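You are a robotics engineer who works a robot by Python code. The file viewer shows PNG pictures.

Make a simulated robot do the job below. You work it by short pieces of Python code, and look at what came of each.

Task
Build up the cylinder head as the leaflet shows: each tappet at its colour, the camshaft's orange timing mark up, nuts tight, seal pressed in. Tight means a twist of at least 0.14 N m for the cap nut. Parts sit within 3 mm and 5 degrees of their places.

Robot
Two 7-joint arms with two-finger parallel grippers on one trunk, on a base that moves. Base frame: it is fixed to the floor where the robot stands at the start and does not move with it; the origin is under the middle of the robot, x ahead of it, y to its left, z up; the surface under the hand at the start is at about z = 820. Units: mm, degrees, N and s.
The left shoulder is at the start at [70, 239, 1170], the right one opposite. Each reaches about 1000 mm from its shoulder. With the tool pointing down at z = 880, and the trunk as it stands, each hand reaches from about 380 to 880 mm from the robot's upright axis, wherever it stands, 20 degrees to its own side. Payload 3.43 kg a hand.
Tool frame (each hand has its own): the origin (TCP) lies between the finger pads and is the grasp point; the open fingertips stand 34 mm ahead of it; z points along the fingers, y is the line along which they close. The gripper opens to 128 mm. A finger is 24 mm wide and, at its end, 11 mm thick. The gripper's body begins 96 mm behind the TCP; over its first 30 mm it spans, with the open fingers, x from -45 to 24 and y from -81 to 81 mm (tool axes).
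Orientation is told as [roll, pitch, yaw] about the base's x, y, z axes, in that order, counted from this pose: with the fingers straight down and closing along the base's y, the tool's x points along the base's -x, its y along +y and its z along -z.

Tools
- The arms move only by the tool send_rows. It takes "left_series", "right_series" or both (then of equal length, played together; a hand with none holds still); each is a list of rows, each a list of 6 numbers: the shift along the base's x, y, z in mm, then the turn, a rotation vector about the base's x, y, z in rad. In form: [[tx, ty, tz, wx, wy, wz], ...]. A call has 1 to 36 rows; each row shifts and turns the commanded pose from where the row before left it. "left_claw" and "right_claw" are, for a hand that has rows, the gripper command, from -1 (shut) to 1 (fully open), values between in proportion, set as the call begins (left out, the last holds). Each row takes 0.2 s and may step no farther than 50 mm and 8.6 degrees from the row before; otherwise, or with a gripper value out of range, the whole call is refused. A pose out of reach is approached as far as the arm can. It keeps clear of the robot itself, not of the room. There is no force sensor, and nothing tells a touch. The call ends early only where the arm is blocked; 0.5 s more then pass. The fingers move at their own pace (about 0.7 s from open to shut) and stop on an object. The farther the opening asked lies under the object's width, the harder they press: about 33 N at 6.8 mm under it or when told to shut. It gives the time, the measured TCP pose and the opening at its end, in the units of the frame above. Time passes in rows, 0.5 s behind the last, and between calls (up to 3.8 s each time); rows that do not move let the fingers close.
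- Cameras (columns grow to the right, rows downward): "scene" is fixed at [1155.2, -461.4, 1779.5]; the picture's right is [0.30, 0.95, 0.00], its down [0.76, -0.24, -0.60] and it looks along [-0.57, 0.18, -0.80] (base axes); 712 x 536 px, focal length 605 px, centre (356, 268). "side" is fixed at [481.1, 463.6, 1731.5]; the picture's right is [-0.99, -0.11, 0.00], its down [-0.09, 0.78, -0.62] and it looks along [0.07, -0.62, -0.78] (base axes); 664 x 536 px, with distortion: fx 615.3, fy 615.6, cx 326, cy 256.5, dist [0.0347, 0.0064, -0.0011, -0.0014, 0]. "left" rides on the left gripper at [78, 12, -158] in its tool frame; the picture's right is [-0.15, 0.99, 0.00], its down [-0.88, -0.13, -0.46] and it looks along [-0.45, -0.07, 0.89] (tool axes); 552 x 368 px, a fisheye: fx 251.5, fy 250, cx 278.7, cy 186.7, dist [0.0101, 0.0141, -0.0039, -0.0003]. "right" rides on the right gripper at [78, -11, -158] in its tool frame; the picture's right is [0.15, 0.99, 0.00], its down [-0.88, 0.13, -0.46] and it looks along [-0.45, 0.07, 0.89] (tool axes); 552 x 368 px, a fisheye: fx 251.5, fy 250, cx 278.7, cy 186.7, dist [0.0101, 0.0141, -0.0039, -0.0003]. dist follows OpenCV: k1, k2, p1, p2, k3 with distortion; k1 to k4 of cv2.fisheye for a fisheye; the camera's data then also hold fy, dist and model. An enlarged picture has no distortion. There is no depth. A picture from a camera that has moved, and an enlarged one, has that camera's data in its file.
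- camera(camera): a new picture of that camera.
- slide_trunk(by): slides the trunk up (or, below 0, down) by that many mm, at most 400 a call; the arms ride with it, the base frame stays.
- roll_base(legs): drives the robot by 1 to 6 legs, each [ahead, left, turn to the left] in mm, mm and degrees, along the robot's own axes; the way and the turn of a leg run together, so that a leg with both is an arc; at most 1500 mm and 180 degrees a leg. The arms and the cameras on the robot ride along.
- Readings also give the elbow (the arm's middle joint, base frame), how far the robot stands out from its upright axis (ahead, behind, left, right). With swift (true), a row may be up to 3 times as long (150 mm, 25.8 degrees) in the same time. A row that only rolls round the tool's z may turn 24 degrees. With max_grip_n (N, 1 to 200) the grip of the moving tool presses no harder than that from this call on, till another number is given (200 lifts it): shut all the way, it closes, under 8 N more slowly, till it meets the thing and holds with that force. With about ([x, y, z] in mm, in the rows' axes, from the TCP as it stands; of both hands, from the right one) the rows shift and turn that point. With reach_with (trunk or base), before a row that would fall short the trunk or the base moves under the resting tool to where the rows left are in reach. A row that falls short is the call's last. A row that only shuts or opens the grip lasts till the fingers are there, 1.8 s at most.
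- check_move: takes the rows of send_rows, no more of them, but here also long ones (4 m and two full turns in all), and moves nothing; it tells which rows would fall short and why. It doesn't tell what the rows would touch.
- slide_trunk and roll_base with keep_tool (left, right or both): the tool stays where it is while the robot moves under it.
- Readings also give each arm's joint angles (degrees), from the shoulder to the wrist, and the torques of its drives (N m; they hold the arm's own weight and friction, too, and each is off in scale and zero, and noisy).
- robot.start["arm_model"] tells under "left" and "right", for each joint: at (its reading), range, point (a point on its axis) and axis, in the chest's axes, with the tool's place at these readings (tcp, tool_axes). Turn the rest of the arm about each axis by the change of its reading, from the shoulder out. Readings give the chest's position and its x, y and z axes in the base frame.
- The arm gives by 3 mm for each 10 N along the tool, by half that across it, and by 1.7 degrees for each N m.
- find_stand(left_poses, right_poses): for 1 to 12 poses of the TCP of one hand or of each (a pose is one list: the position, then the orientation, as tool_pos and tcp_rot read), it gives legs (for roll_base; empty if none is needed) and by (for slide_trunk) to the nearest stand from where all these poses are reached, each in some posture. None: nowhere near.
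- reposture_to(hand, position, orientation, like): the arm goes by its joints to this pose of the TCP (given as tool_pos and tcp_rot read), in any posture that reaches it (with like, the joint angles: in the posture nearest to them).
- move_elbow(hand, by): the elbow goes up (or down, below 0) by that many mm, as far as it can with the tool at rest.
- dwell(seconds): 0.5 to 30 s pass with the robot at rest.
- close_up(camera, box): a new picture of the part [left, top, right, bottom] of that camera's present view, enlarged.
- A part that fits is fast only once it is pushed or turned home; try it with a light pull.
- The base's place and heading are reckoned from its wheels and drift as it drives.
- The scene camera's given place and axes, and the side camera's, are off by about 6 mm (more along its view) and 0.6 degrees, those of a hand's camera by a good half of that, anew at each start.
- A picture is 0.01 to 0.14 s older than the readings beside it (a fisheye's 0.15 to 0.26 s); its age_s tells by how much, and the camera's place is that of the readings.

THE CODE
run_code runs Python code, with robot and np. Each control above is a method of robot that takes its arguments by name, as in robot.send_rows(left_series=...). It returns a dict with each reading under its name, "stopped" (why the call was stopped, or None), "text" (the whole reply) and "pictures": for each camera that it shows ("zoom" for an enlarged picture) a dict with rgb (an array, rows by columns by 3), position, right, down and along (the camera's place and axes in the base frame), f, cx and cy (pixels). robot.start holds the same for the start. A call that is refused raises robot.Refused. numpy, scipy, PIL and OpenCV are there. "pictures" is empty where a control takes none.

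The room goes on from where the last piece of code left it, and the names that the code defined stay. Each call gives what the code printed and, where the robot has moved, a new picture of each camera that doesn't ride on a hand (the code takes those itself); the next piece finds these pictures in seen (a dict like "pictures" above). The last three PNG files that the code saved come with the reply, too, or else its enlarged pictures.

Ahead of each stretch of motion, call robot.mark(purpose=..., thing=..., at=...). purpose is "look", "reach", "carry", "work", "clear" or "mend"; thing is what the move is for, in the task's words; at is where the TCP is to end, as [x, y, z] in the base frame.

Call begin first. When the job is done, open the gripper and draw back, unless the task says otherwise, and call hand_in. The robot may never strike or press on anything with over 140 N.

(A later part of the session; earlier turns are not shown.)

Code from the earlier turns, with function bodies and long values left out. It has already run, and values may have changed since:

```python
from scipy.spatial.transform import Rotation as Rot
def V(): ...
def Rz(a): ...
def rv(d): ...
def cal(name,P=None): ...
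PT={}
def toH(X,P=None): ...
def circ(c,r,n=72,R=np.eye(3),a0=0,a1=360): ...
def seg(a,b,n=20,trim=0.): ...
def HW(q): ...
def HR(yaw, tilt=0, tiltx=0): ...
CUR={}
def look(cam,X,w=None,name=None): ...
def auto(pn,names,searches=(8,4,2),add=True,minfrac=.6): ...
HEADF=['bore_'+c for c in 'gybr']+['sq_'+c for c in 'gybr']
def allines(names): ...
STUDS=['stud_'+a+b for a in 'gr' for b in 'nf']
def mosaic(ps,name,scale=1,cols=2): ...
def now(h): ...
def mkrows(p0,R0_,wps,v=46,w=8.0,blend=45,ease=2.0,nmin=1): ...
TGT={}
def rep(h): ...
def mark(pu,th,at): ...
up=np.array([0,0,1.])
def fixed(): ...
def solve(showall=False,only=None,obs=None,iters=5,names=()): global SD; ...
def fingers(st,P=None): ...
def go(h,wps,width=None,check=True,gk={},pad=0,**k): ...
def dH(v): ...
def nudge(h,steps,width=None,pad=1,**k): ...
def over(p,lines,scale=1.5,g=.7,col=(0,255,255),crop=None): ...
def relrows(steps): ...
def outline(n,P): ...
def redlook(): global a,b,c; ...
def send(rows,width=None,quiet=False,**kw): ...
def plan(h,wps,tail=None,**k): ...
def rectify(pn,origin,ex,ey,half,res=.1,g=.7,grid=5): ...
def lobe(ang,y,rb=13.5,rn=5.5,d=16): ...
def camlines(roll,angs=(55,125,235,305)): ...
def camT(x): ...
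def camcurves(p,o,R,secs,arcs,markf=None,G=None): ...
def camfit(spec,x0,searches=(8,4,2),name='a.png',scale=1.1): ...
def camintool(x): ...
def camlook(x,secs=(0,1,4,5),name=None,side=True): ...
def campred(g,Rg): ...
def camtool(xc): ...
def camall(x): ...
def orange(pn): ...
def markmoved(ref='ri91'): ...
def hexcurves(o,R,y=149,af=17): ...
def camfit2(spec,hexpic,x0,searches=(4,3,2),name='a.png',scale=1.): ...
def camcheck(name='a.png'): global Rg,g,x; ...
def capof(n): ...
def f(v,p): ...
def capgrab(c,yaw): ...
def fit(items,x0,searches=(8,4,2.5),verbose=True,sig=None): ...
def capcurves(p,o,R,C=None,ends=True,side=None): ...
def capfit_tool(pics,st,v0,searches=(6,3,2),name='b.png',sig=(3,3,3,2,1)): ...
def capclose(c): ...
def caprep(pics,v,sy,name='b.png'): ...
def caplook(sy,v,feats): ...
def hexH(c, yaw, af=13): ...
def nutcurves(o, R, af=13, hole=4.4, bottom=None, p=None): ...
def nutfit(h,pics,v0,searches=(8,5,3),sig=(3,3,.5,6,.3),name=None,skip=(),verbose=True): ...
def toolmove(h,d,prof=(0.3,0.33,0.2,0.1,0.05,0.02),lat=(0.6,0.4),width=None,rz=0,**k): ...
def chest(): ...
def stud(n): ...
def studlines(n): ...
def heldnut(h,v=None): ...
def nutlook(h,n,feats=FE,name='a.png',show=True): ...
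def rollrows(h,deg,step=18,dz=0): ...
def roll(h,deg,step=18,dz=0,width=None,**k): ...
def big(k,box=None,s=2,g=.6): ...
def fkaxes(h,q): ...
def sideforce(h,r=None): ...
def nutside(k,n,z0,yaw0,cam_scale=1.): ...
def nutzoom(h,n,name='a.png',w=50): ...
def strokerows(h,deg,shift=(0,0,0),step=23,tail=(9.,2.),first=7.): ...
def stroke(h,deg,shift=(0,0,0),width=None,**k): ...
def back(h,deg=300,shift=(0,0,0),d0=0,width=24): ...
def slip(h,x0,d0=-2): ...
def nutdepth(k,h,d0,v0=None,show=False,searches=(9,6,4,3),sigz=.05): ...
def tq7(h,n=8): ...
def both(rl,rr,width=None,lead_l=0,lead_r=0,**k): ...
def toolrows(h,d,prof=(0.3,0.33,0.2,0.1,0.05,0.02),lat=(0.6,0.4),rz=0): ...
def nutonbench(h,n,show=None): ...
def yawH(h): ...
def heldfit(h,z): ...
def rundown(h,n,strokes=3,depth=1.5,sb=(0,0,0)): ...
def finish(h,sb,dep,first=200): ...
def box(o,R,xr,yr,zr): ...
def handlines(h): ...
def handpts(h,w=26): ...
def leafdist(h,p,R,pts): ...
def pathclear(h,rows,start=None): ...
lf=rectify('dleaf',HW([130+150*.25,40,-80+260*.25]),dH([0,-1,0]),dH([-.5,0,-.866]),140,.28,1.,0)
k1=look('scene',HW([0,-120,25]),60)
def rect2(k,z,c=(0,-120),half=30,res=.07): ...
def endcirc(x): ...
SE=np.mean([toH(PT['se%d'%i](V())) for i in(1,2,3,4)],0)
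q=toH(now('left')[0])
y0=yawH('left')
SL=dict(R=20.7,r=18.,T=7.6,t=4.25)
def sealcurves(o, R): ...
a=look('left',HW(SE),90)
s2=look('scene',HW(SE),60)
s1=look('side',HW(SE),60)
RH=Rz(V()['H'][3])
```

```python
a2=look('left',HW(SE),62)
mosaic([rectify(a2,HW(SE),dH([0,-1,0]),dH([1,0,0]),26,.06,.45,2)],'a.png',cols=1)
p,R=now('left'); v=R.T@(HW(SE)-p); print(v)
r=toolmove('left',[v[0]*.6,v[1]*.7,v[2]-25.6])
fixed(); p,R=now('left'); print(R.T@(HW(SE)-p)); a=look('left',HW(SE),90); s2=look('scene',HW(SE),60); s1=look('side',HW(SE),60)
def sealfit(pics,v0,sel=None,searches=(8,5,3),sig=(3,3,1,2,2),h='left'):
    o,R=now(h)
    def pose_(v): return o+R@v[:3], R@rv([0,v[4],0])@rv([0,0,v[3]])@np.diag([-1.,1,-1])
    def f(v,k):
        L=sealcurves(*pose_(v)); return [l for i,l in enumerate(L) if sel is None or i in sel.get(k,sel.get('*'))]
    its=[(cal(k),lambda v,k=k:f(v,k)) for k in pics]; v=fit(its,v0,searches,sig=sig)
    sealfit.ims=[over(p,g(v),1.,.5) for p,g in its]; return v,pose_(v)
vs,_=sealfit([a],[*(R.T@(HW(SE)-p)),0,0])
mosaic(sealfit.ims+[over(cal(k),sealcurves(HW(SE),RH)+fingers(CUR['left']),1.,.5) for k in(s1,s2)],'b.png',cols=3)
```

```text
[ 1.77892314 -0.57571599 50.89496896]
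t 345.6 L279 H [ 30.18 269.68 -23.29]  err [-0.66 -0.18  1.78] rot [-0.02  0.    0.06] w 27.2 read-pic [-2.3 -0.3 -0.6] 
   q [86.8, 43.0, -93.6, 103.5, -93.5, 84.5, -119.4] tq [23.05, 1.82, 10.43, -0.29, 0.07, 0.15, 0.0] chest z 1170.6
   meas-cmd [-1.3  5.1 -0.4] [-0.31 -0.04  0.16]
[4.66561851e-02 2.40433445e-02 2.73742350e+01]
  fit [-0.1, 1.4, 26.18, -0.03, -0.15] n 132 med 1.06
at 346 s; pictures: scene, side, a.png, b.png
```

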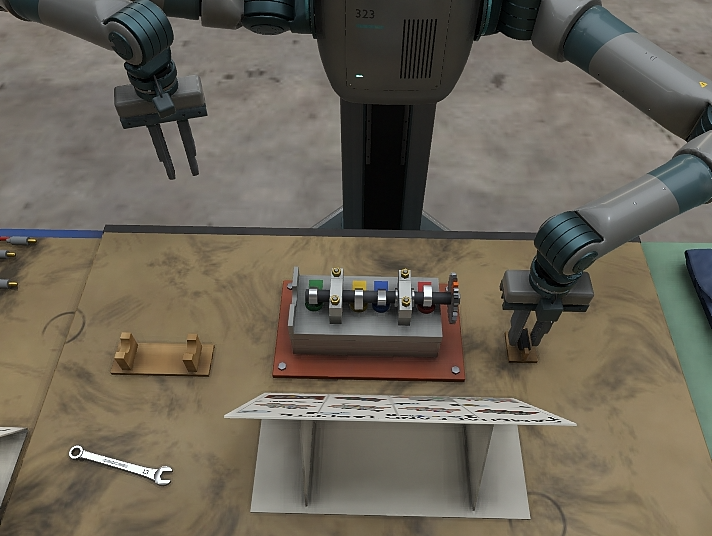

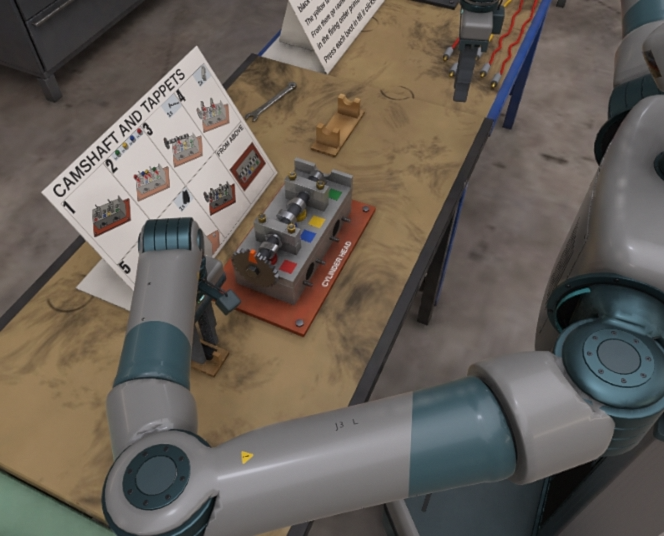

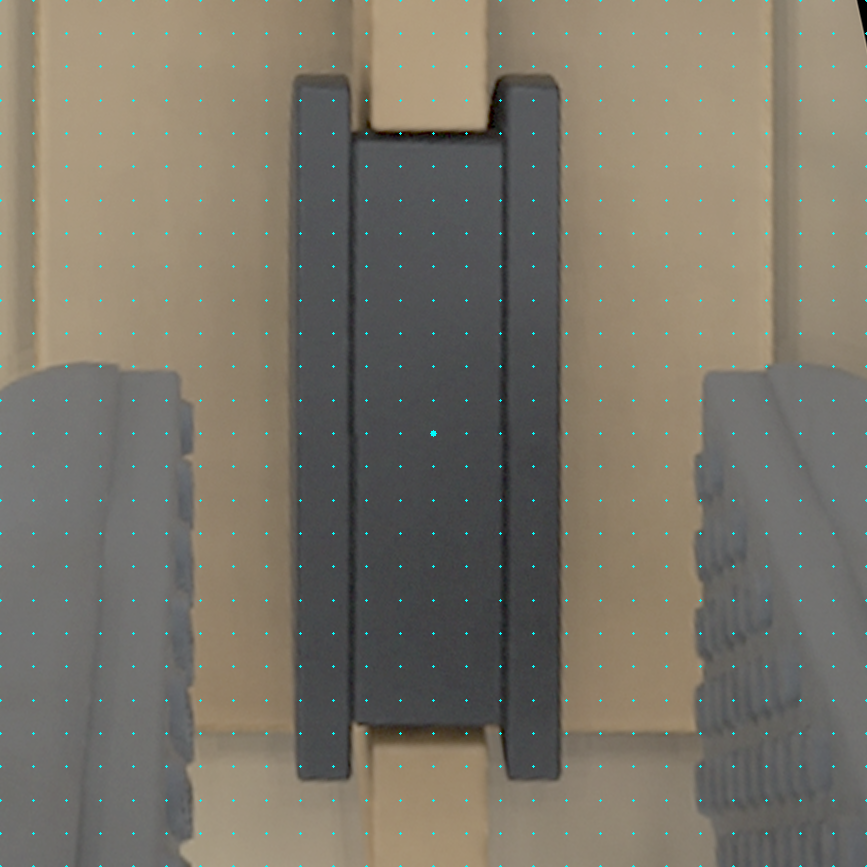

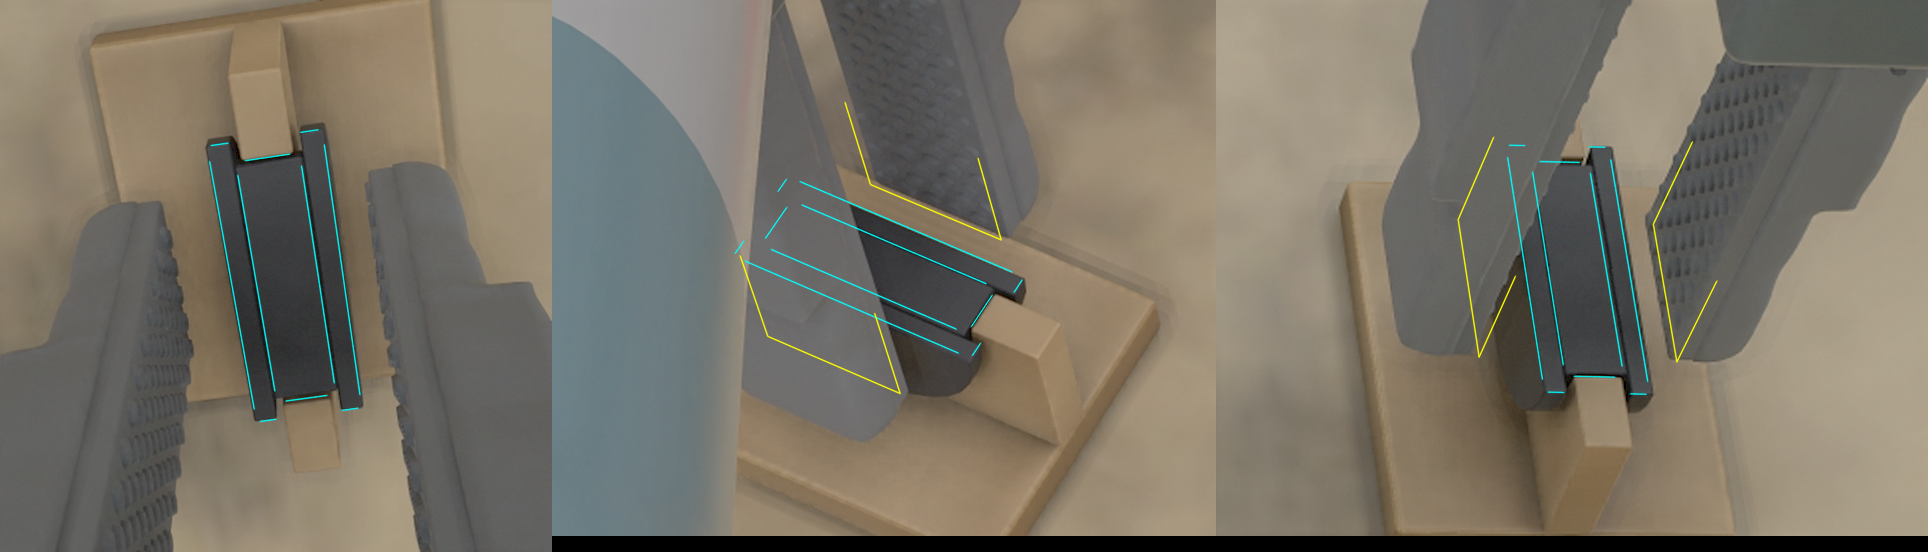

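```python
SL.update(R=20.9,r=17.7,T=7.85,t=4.6)
send({'left':[[0.]*6]},{'left':0})
fixed(); a=look('left',HW(SE),80); s2=look('scene',HW(SE),60)
vs,_=sealfit([a],[0,0.1,26.8,0,0],sig=(3,3,.6,2,2))
mosaic(sealfit.ims+[over(cal(k),sealcurves(*_)+fingers(CUR['left']),1.,.5) for k in(s2,)],'b.png',cols=3)
```

```text
t 346.1 L281 H [ 29.29 269.56 -24.02]  err [-1.56 -0.29  1.05] rot [0.03 0.05 0.08] w 15.1 read-pic [-0.4 -0.3  0.7] 
   q [86.9, 43.0, -93.6, 103.4, -93.5, 84.6, -119.3] tq [23.16, -0.4, 10.66, -0.03, 0.28, -0.08, 0.09] chest z 1170.6
   meas-cmd [-2.2  5.  -1.1] [-0.27  0.01  0.18]
  fit [-0.16, -0.31, 26.69, 0.24, -2.28] n 131 med 0.93
at 346 s; pictures: scene, side, b.png
```

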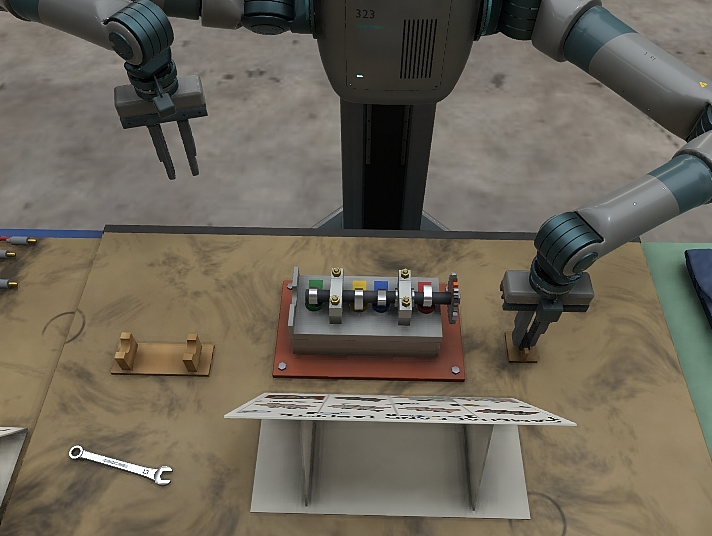

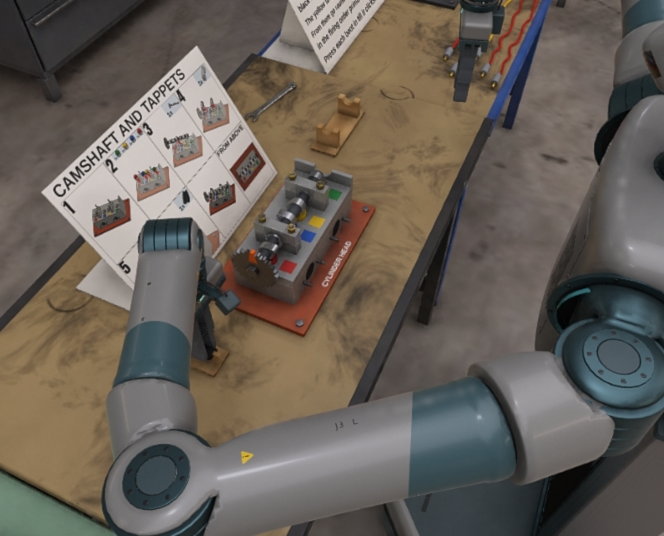

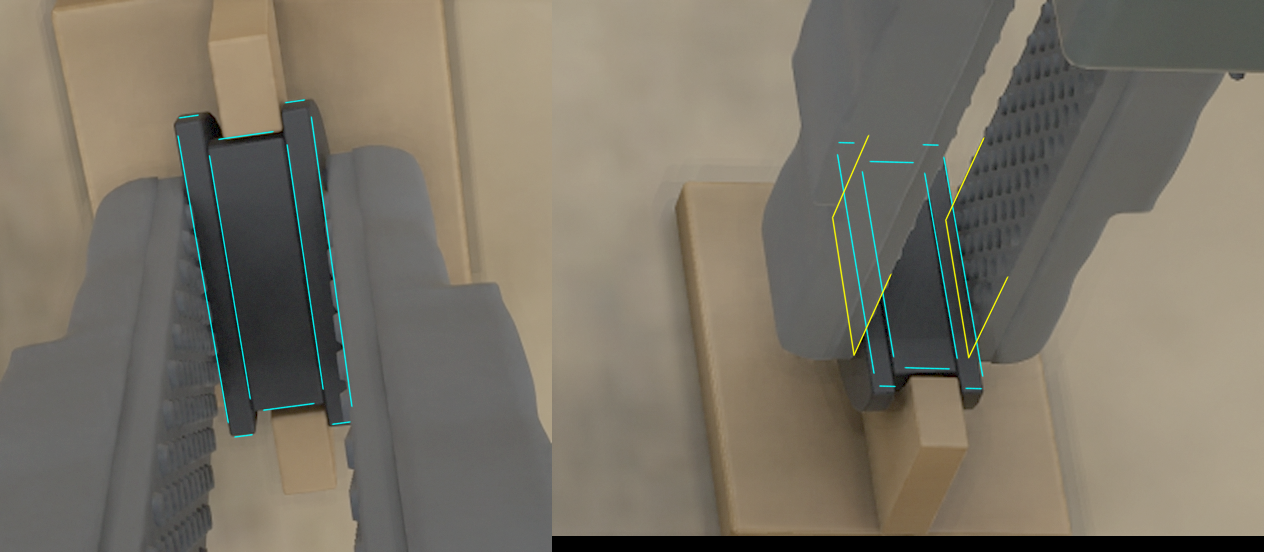

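```python
vs=np.array([-0.2,0.0,26.7,0,0]); NT=np.array([0,-128.9,24.88]); Rt=HR(0)
T=HW(NT+[0,0,23])-Rt@vs[:3]; q=toH(now('left')[0])
mark('carry','seal',HW(NT)-Rt@vs[:3])
rows=nudge.__globals__['relrows']([(0,-0.3,4),(0,0,10),(0,0,16)])
p,R=now('left'); rest=mkrows(p+up*30+dH([0,-.3,0]),R,[(HW([q[0]-3,q[1],140]),Rt),(HW([0,-128.9,140]),Rt),(T+up*10,Rt)])+relrows([(0,0,-5),(0,0,-3),(0,0,-1.5),(0,0,-.5)])
TGT['left']=(T,Rt); print(len(rows+rest),robot.check_move(left_series=rows+rest)['text'])
send({'left':rows+rest})
def walllines():
    P=V(); f=lambda n:PT[n](P); return [(np.array([f('wall_%si'%s),f('notch_%si'%s),f('notch_%so'%s),f('wall_%so'%s),f('wall_%si'%s)]),(255,0,255)) for s in 'nf']
def seallook(vs,feats=('sq_g','bolt_gn','bolt_gf','stud_gn','stud_gf','sq_y'),name='a.png'):
    fixed(); a=look('left',HW(NT+[-15,25,0]),220); auto(a,list(feats),(8,4,2),minfrac=.55); solve(names=(a,)); rep('left')
    p,R=now('left'); b=look('left',p+R@[0,0,32],90); s2=look('scene',HW(NT+[0,0,8]),60); s1=look('side',HW(NT+[0,0,8]),60)
    o=p+R@vs[:3]; Rs=R@rv([0,vs[4],0])@rv([0,0,vs[3]])@np.diag([-1.,1,-1])
    print('seal top - notch',(toH(o)-NT).round(2),'rot',Rot.from_matrix(RH.T@Rs).as_rotvec(degrees=True).round(2))
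    mosaic([over(cal(a),allines(HEADF+STUDS)+walllines(),1.)]+[over(cal(k),sealcurves(o,Rs)+walllines()+fingers(CUR['left']),1.,.5) for k in(b,s1,s2)],name,cols=2); seallook.pics=(a,b,s1,s2)
seallook(vs)
```

```text
22 every row is in reach
t 351.0 L283 H [  -0.69 -131.98   73.38]  err [-0.49 -3.08 -1.2 ] rot [-0.06 -0.17  0.17] w 15.1 read-pic [-2.   0.5 -1. ] 
   q [96.3, -6.2, -91.2, 76.3, -83.8, 89.5, -97.5] tq [26.24, 1.97, 10.41, -1.03, 0.15, 0.15, 0.0] chest z 1169.1
   meas-cmd [-2.3  1.9 -2.2] [-0.32 -0.2   0.36]
le344 sq_g(-0.1,-1.5|1.00) bolt_gn(-0.5,-2.0|0.45)! bolt_gf(0.0,-1.0|0.85) stud_gn(0.2,-2.0|0.64) stud_gf(0.4,-1.8|0.83) sq_y(0.1,-1.9|0.92)
rms 0.44 of 450 outliers [('L_cam', 'tb', [-1.1, 2.4]), ('le108', 'n2', [1.6, 2.9])]
   le344 5 rms 0.17
t 351.0 L283 H [-1.000e-01 -1.321e+02  7.354e+01]  err [ 0.08 -3.16 -1.03] rot [-0.05 -0.19  0.13] w 15.1 read-pic [-2.   0.5 -1. ] 
   q [96.3, -6.2, -91.2, 76.3, -83.8, 89.5, -97.5] tq [26.24, 1.97, 10.41, -1.03, 0.15, 0.15, 0.0] chest z 1169.1
seal top - notch [ 0.19 -3.23 21.97] rot [-0.05 -0.19  0.13]
at 351 s; pictures: scene, side, a.png
```

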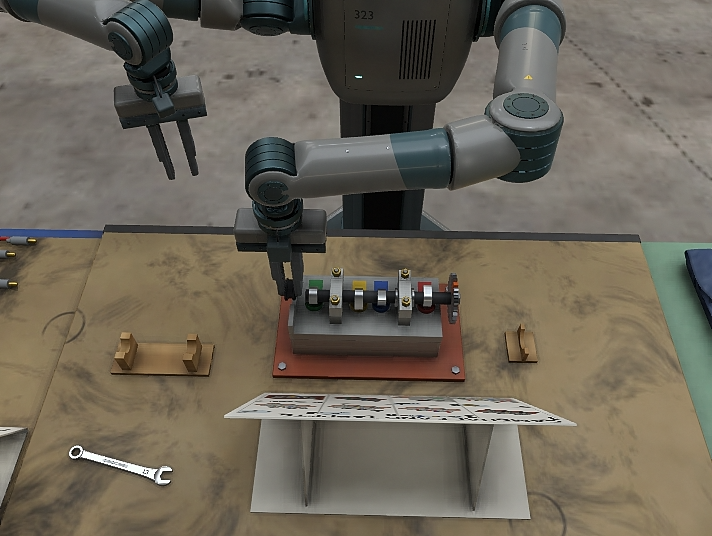

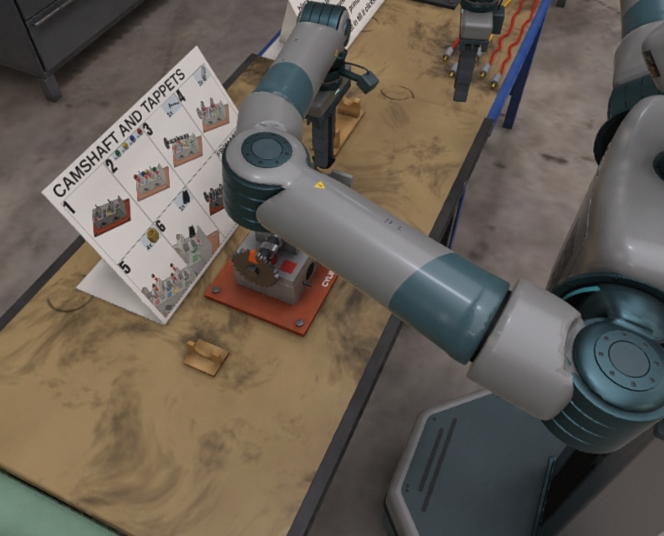

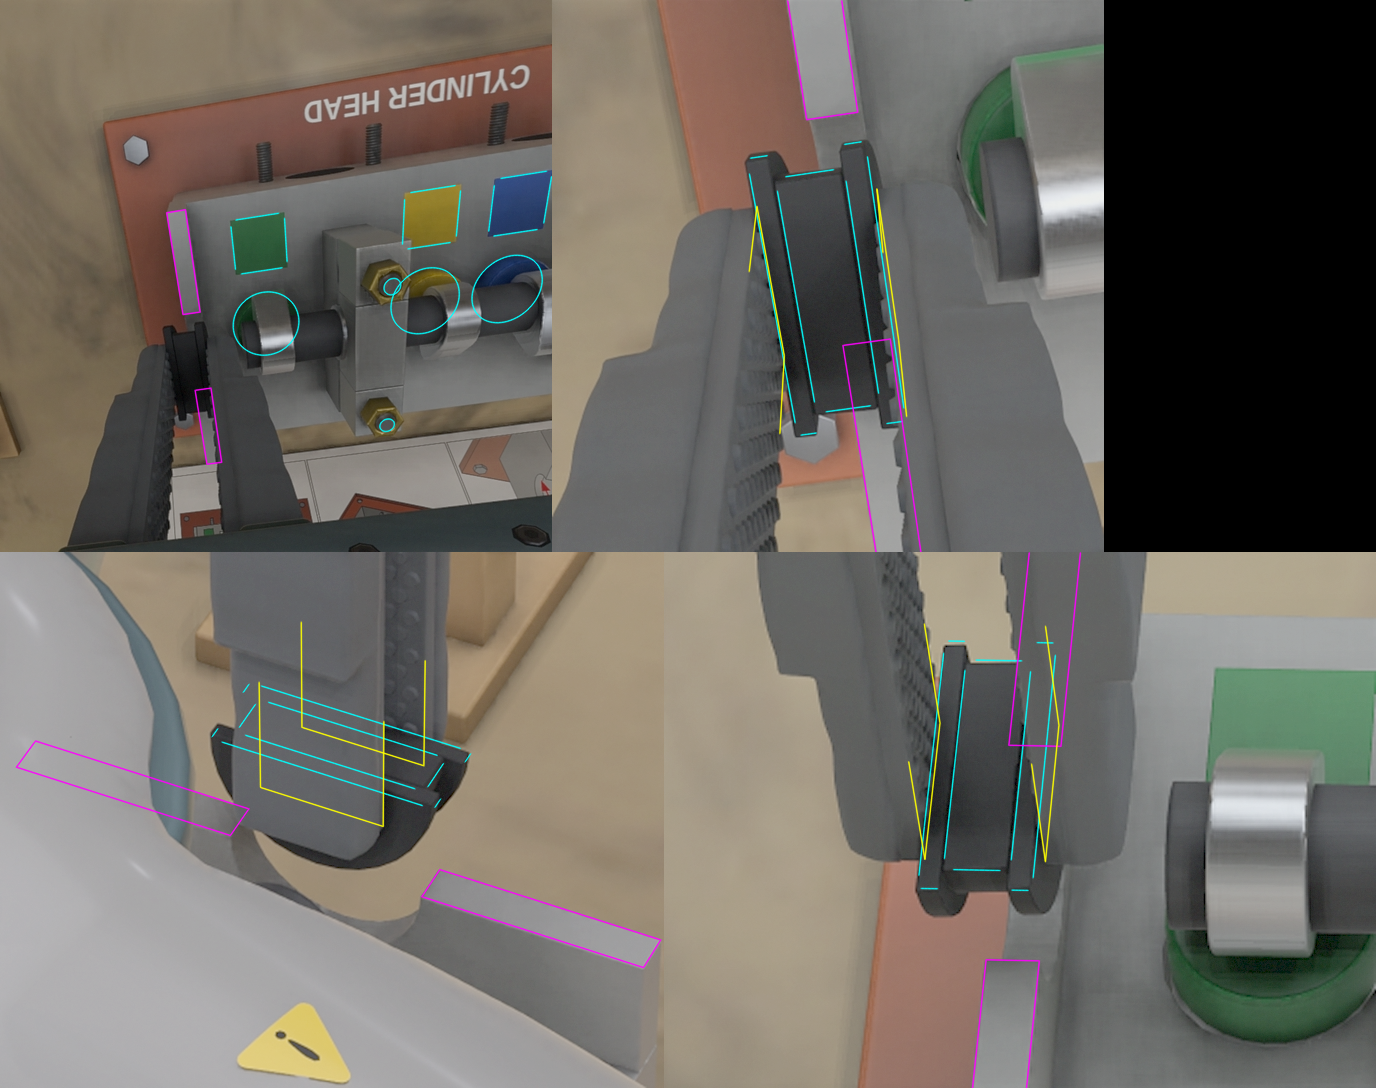

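```python
a,b,s1,s2=seallook.pics
# curves: per side (sy=+1: 0..3, sy=-1: 4..7), core ends 8,9
vs2,_=sealfit([b,s2],vs,sel={b:[1,2,3,4,5,6,7,8,9],s2:[3,4,5,6,7,2,8]},searches=(5,3,2),sig=(2,1,1,1,1))
vs=vs2; o,Rs=_; print((toH(o)-NT).round(2),Rot.from_matrix(RH.T@Rs).as_rotvec(degrees=True).round(2))
dy=-(toH(o)-NT)[1]; assert 2<dy<4
r=nudge('left',[(0,dy*.5,-1.5),(0,dy*.22,-2.5),(0,0,-1.6),(0,0,-0.6)],pad=0)
seallook(vs)
```

```text
fit [-0.24, -0.15, 26.84, -0.08, -1.95] n 179 med 0.65
[ 0.24 -3.38 21.83] [-0.05 -2.15  0.21]
t 352.2 L285 H [   0.34 -128.41   67.29]  err [ 0.44  1.26 -0.06] rot [0.03 0.01 0.05] w 15.0 read-pic [ 0.2 -0.3  0.1] 
   q [95.8, -5.7, -91.6, 77.0, -84.3, 89.0, -97.4] tq [25.68, 1.52, 9.74, -1.73, 0.07, 0.16, 0.14] chest z 1169.1
   meas-cmd [-1.4  3.1 -2.2] [-0.28 -0.21  0.37]
le348 sq_g(-0.4,0.2|1.00) bolt_gn(-0.4,-0.5|0.38)! bolt_gf(3.5,-1.3|0.53)! stud_gn(-0.9,0.1|0.58) stud_gf(-0.4,-0.3|0.72) sq_y(-0.6,-0.2|0.95)
rms 0.44 of 454 outliers [('L_cam', 'tb', [-1.1, 2.4]), ('le108', 'n2', [1.6, 2.9])]
   le348 4 rms 0.23
t 352.2 L285 H [   0.3  -128.27   67.44]  err [0.4  1.4  0.09] rot [0.03 0.01 0.02] w 15.0 read-pic [ 0.2 -0.3  0.1] 
   q [95.8, -5.7, -91.6, 77.0, -84.3, 89.0, -97.4] tq [25.68, 1.52, 9.74, -1.73, 0.07, 0.16, 0.14] chest z 1169.1
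seal top - notch [ 0.63  0.47 15.72] rot [-0.01 -2.14  0.23]
at 352 s; pictures: scene, side, a.png
```

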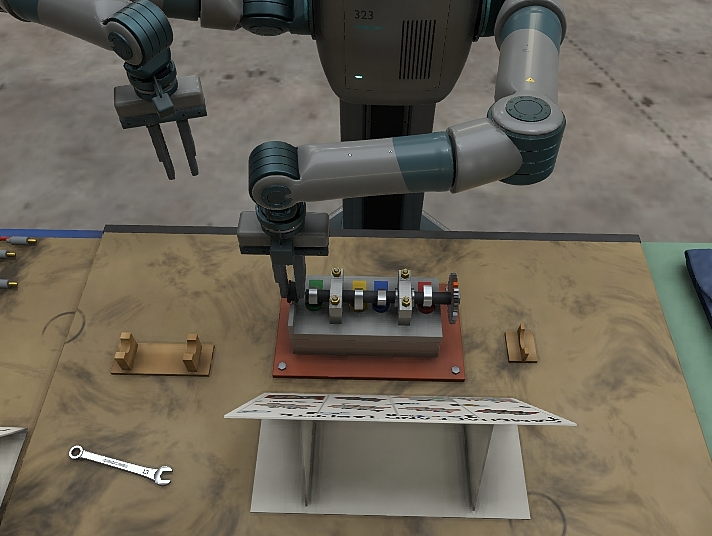

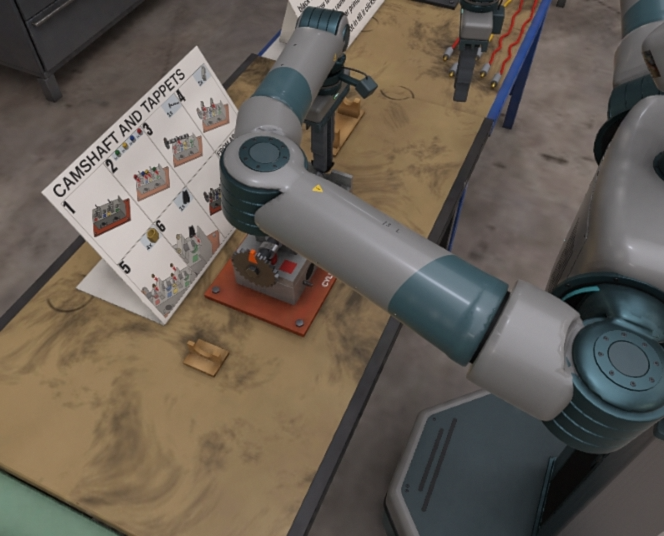

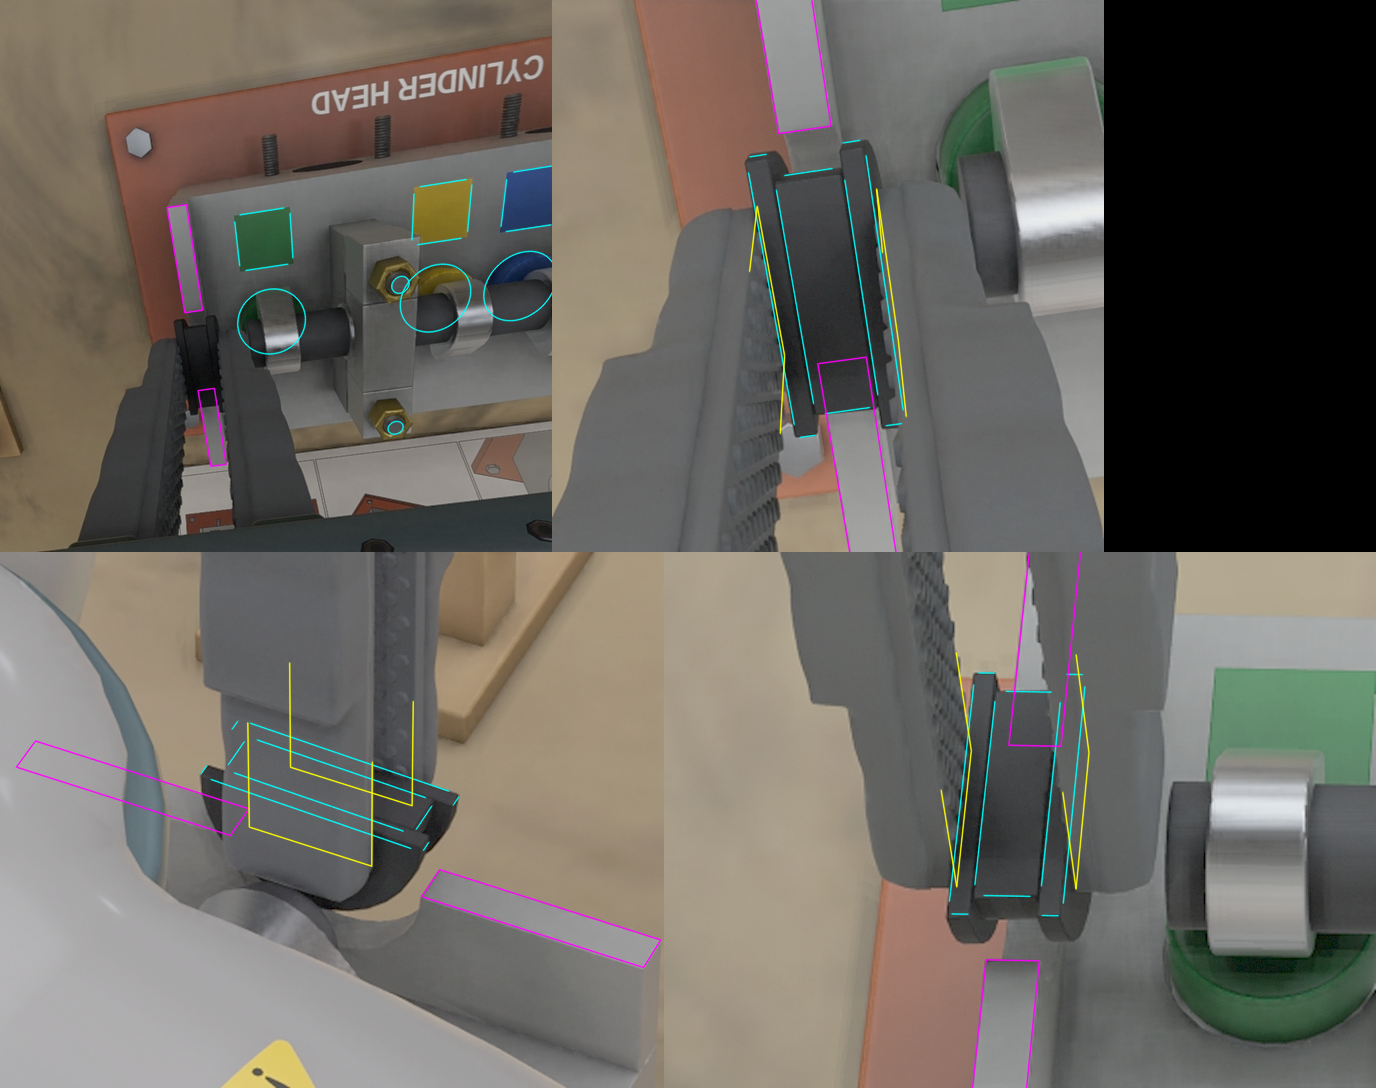

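```python
a,b,s1,s2=seallook.pics; o,R=now('left'); ims=[]
for t in(0,-2):
    Rs=R@rv([0,t,0])@np.diag([-1.,1,-1]); c=o+R@vs[:3]
    f=lambda *x:c+Rs@np.array(x,float)
    L=[np.array([f(sx*20.9,sy*y,0)]) for sx in(1,-1) for sy in(1,-1) for y in(4.6,7.85)]
    im=over(cal(s1),L,3.,.45); ims.append(im[540:1120,560:1440])
mosaic(ims,'a.png',cols=2)
```

```text
at 352 s; pictures: a.png
```

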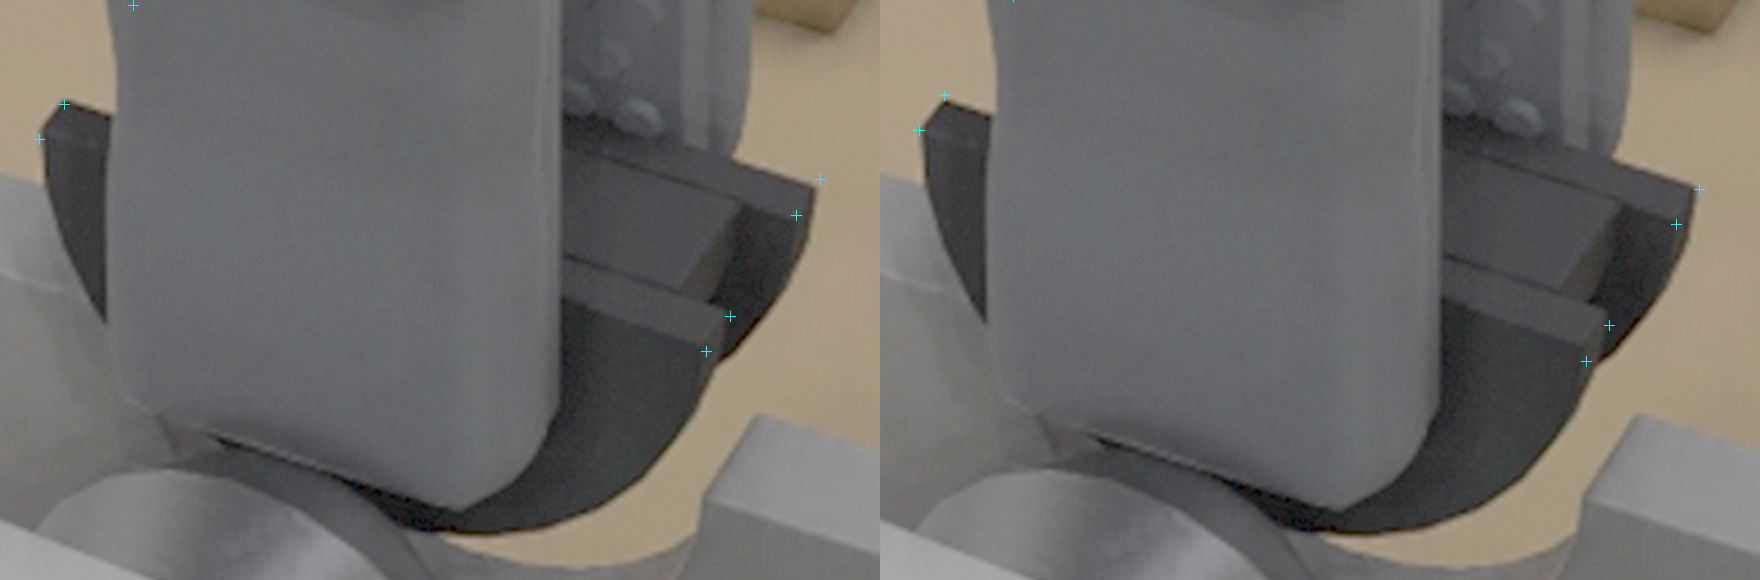

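```python
vs=np.array([-0.2,-0.12,26.6,-0.05,0])
r=nudge('left',[(-0.25,-0.15,-1.6),(0,0,-1.7),(0,0,-0.7)],pad=0)
seallook(vs,('sq_g','stud_gn','stud_gf','sq_y'))
```

```text
t 353.0 L287 H [   1.11 -128.06   63.67]  err [1.07 0.36 0.23] rot [-0.03 -0.01  0.02] w 15.0 read-pic [-0.7  0.2  0.7] 
   q [95.6, -5.7, -91.7, 77.0, -84.4, 88.9, -97.4] tq [25.59, 2.02, 9.04, -1.55, 0.01, 0.21, 0.05] chest z 1169.1
   meas-cmd [-0.3  3.6 -1.8] [-0.31 -0.22  0.37]
le352 sq_g(0.4,1.0|1.00) stud_gn(-0.4,0.8|0.69) stud_gf(0.0,-0.3|0.83) sq_y(-0.6,0.8|0.94)
rms 0.44 of 458 outliers [('L_cam', 'tb', [-1.1, 2.4]), ('le108', 'n2', [1.6, 2.9])]
   le352 4 rms 0.38
t 353.0 L287 H [   0.7  -128.19   64.15]  err [0.65 0.21 0.65] rot [-0.01  0.01  0.01] w 15.0 read-pic [-0.7  0.2  0.7] 
   q [95.6, -5.7, -91.7, 77.0, -84.4, 88.9, -97.4] tq [25.59, 2.02, 9.04, -1.55, 0.01, 0.21, 0.05] chest z 1169.1
seal top - notch [ 0.99  0.58 12.67] rot [-0.02 -0.17  0.21]
at 353 s; pictures: scene, side, a.png
```

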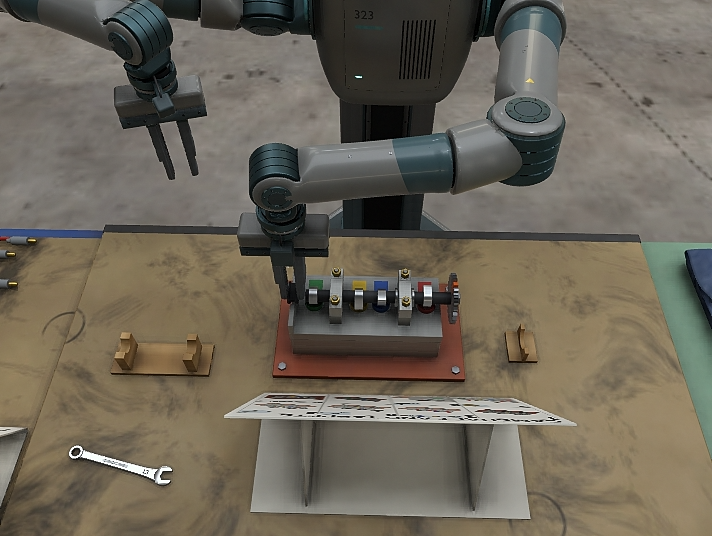

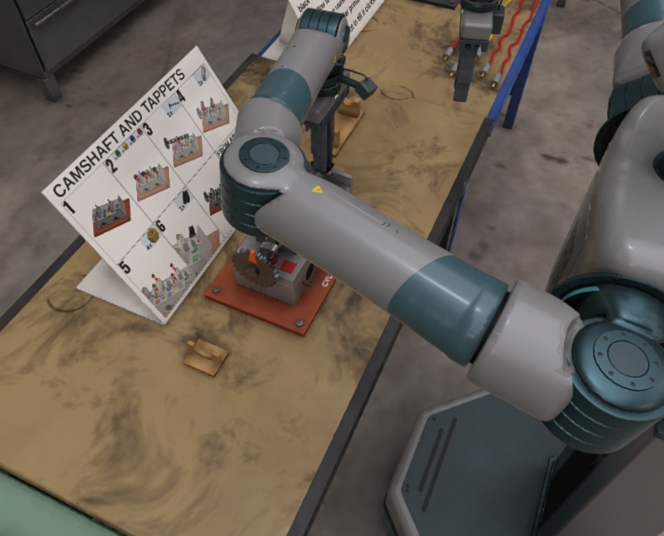

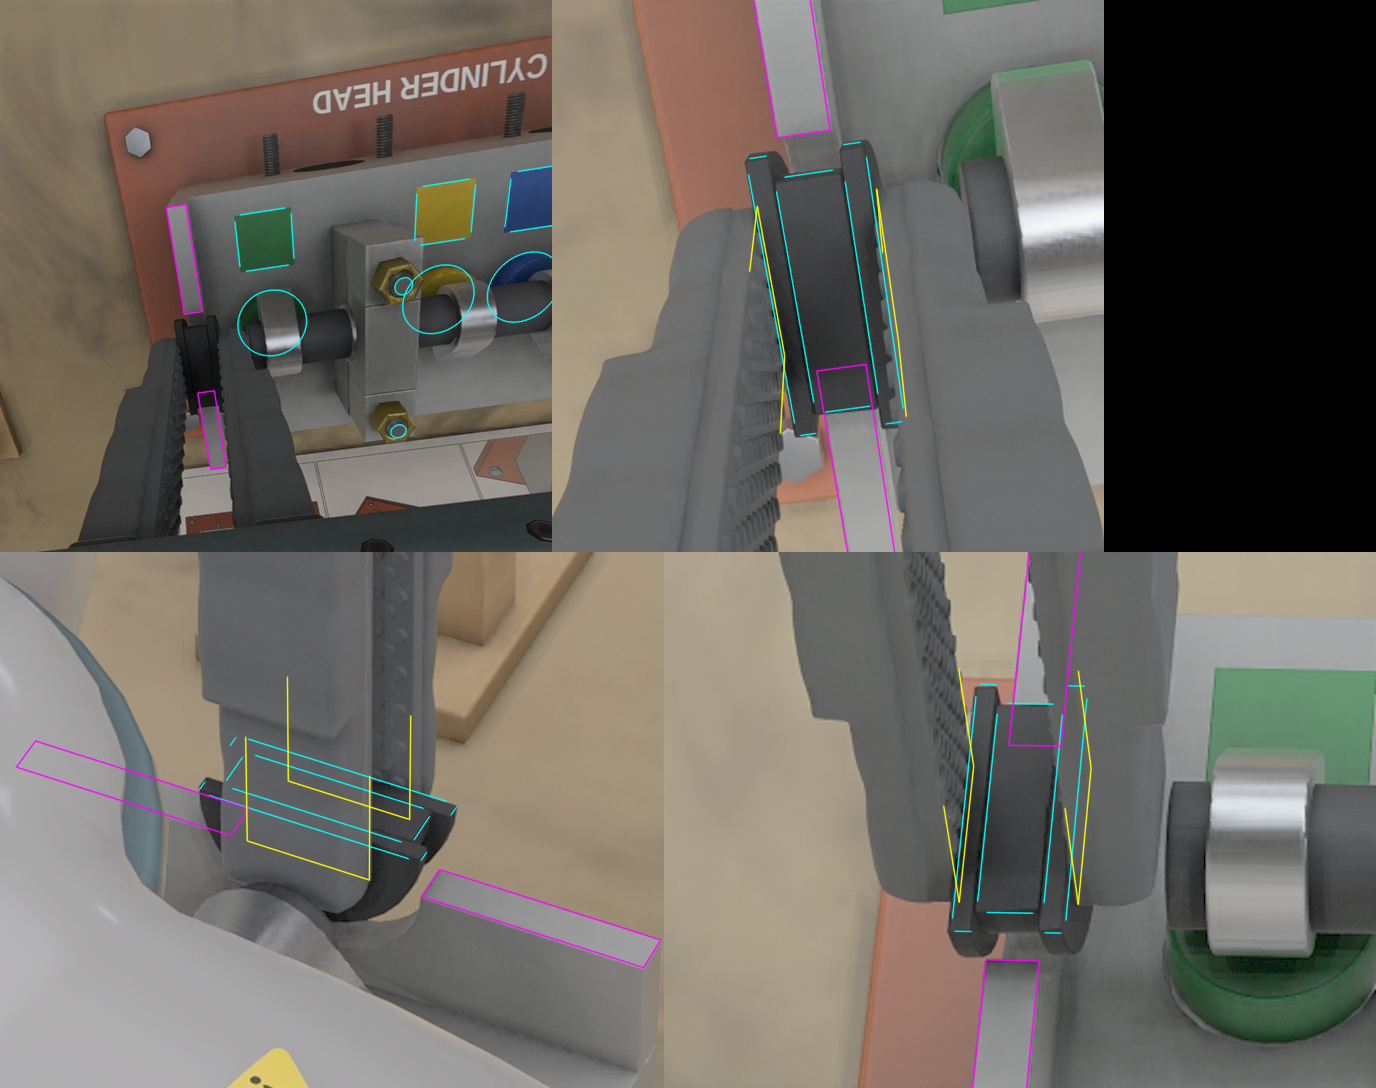

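```python
r=nudge('left',[(-0.6,-0.35,-0.3),(0,0,-0.8),(0,0,-1.6),(0,0,-1.5),(0,0,-0.6)],pad=0)
seallook(vs,('sq_g','stud_gn','stud_gf','sq_y')); print(sideforce('left')[0].round(1))
```

```text
t 354.1 L289 H [  -1.23 -129.07   60.07]  err [-1.34 -0.53  0.72] rot [ 0.   -0.02  0.02] w 15.0 read-pic [ 0.7  0.5 -1.1] 
   q [95.3, -5.7, -91.9, 77.3, -84.7, 88.5, -97.1] tq [25.11, 2.67, 8.73, -1.71, -0.15, 0.27, 0.11] chest z 1169.1
   meas-cmd [-2.   2.9 -0.7] [-0.28 -0.21  0.37]
le356 sq_g(-0.9,-0.2|1.00) stud_gn(-1.1,1.1|0.42)! stud_gf(-0.9,-0.9|0.64) sq_y(-1.1,-0.5|0.92)
rms 0.44 of 461 outliers [('L_cam', 'tb', [-1.2, 2.5]), ('le108', 'n2', [1.6, 2.9])]
   le356 3 rms 0.16
t 354.1 L289 H [  -1.1  -128.81   60.34]  err [-1.2  -0.25  0.98] rot [ 0.03 -0.01 -0.  ] w 15.0 read-pic [ 0.7  0.5 -1.1] 
   q [95.3, -5.7, -91.9, 77.3, -84.7, 88.5, -97.1] tq [25.11, 2.67, 8.73, -1.71, -0.15, 0.27, 0.11] chest z 1169.1
seal top - notch [-0.81 -0.03  8.86] rot [ 0.01 -0.19  0.2 ]
[-0.9 -0.3]
at 354 s; pictures: scene, side, a.png
```

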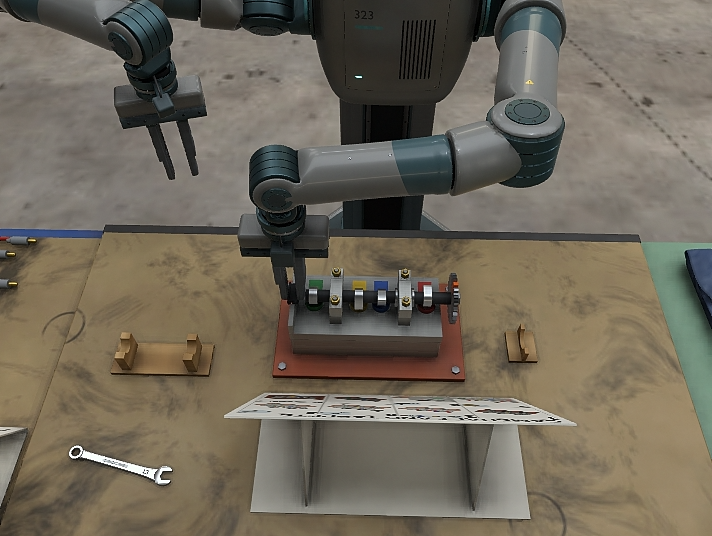

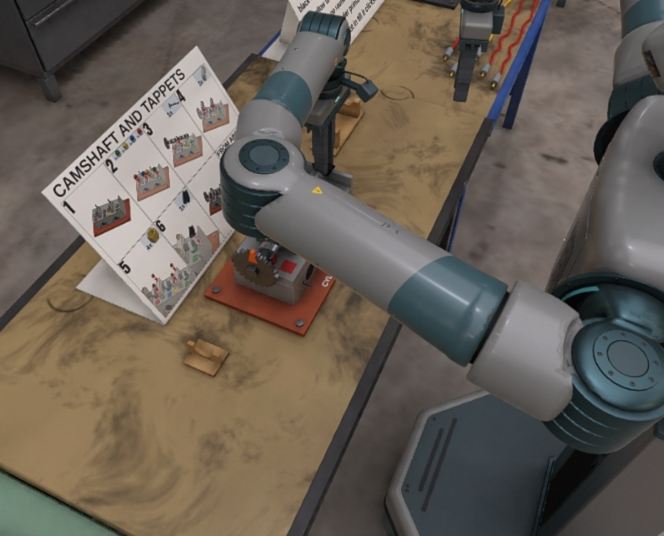

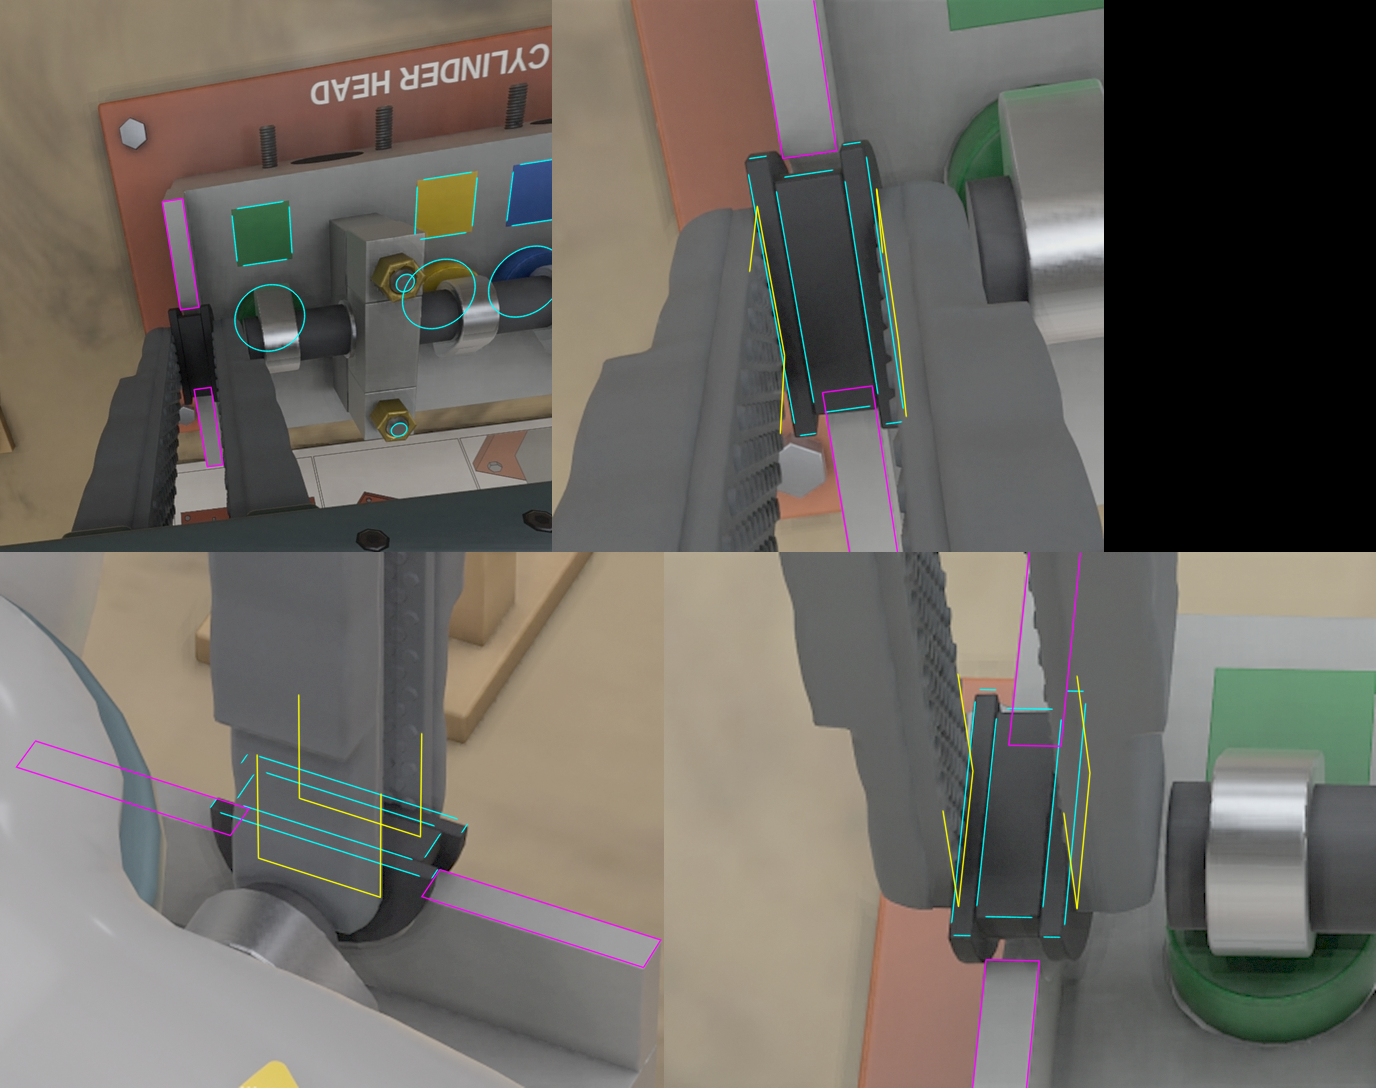

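```python
r=nudge('left',[(0.35,0,-1.8),(0,0,-2.6),(0,0,-2.6),(0,0,-1.8),(0,0,-0.8)],pad=0)
seallook(vs,('sq_g','stud_gn','stud_gf','sq_y')); print(sideforce('left')[0].round(1))
```

```text
t 355.5 L291 H [  -1.34 -128.41   51.19]  err [-0.59  0.4   0.45] rot [-0.32  0.02 -0.06] w 15.1 read-pic [ 0.6  0.  -0.3] 
   q [94.6, -5.6, -92.3, 77.5, -85.3, 87.8, -97.0] tq [23.5, 1.81, 8.78, -0.45, 0.39, 0.34, 0.09] chest z 1169.1
   meas-cmd [-2.5  3.6  0. ] [-0.58 -0.18  0.28]
le360 sq_g(1.1,-1.2|1.00) stud_gn(2.4,-0.1|0.36)! stud_gf(1.6,-1.5|0.75) sq_y(1.0,-1.4|0.91)
rms 0.44 of 464 outliers [('L_cam', 'tb', [-1.2, 2.5]), ('le108', 'n2', [1.6, 2.9])]
   le360 3 rms 0.16
t 355.5 L291 H [  -0.97 -128.91   51.33]  err [-0.24 -0.1   0.6 ] rot [-0.3   0.02 -0.09] w 15.1 read-pic [ 0.6  0.  -0.3] 
   q [94.6, -5.6, -92.3, 77.5, -85.3, 87.8, -97.0] tq [23.5, 1.81, 8.78, -0.45, 0.39, 0.34, 0.09] chest z 1169.1
seal top - notch [-0.7  -0.27 -0.14] rot [-0.3  -0.16  0.11]
[ 1.1 -0.3]
at 356 s; pictures: scene, side, a.png
```

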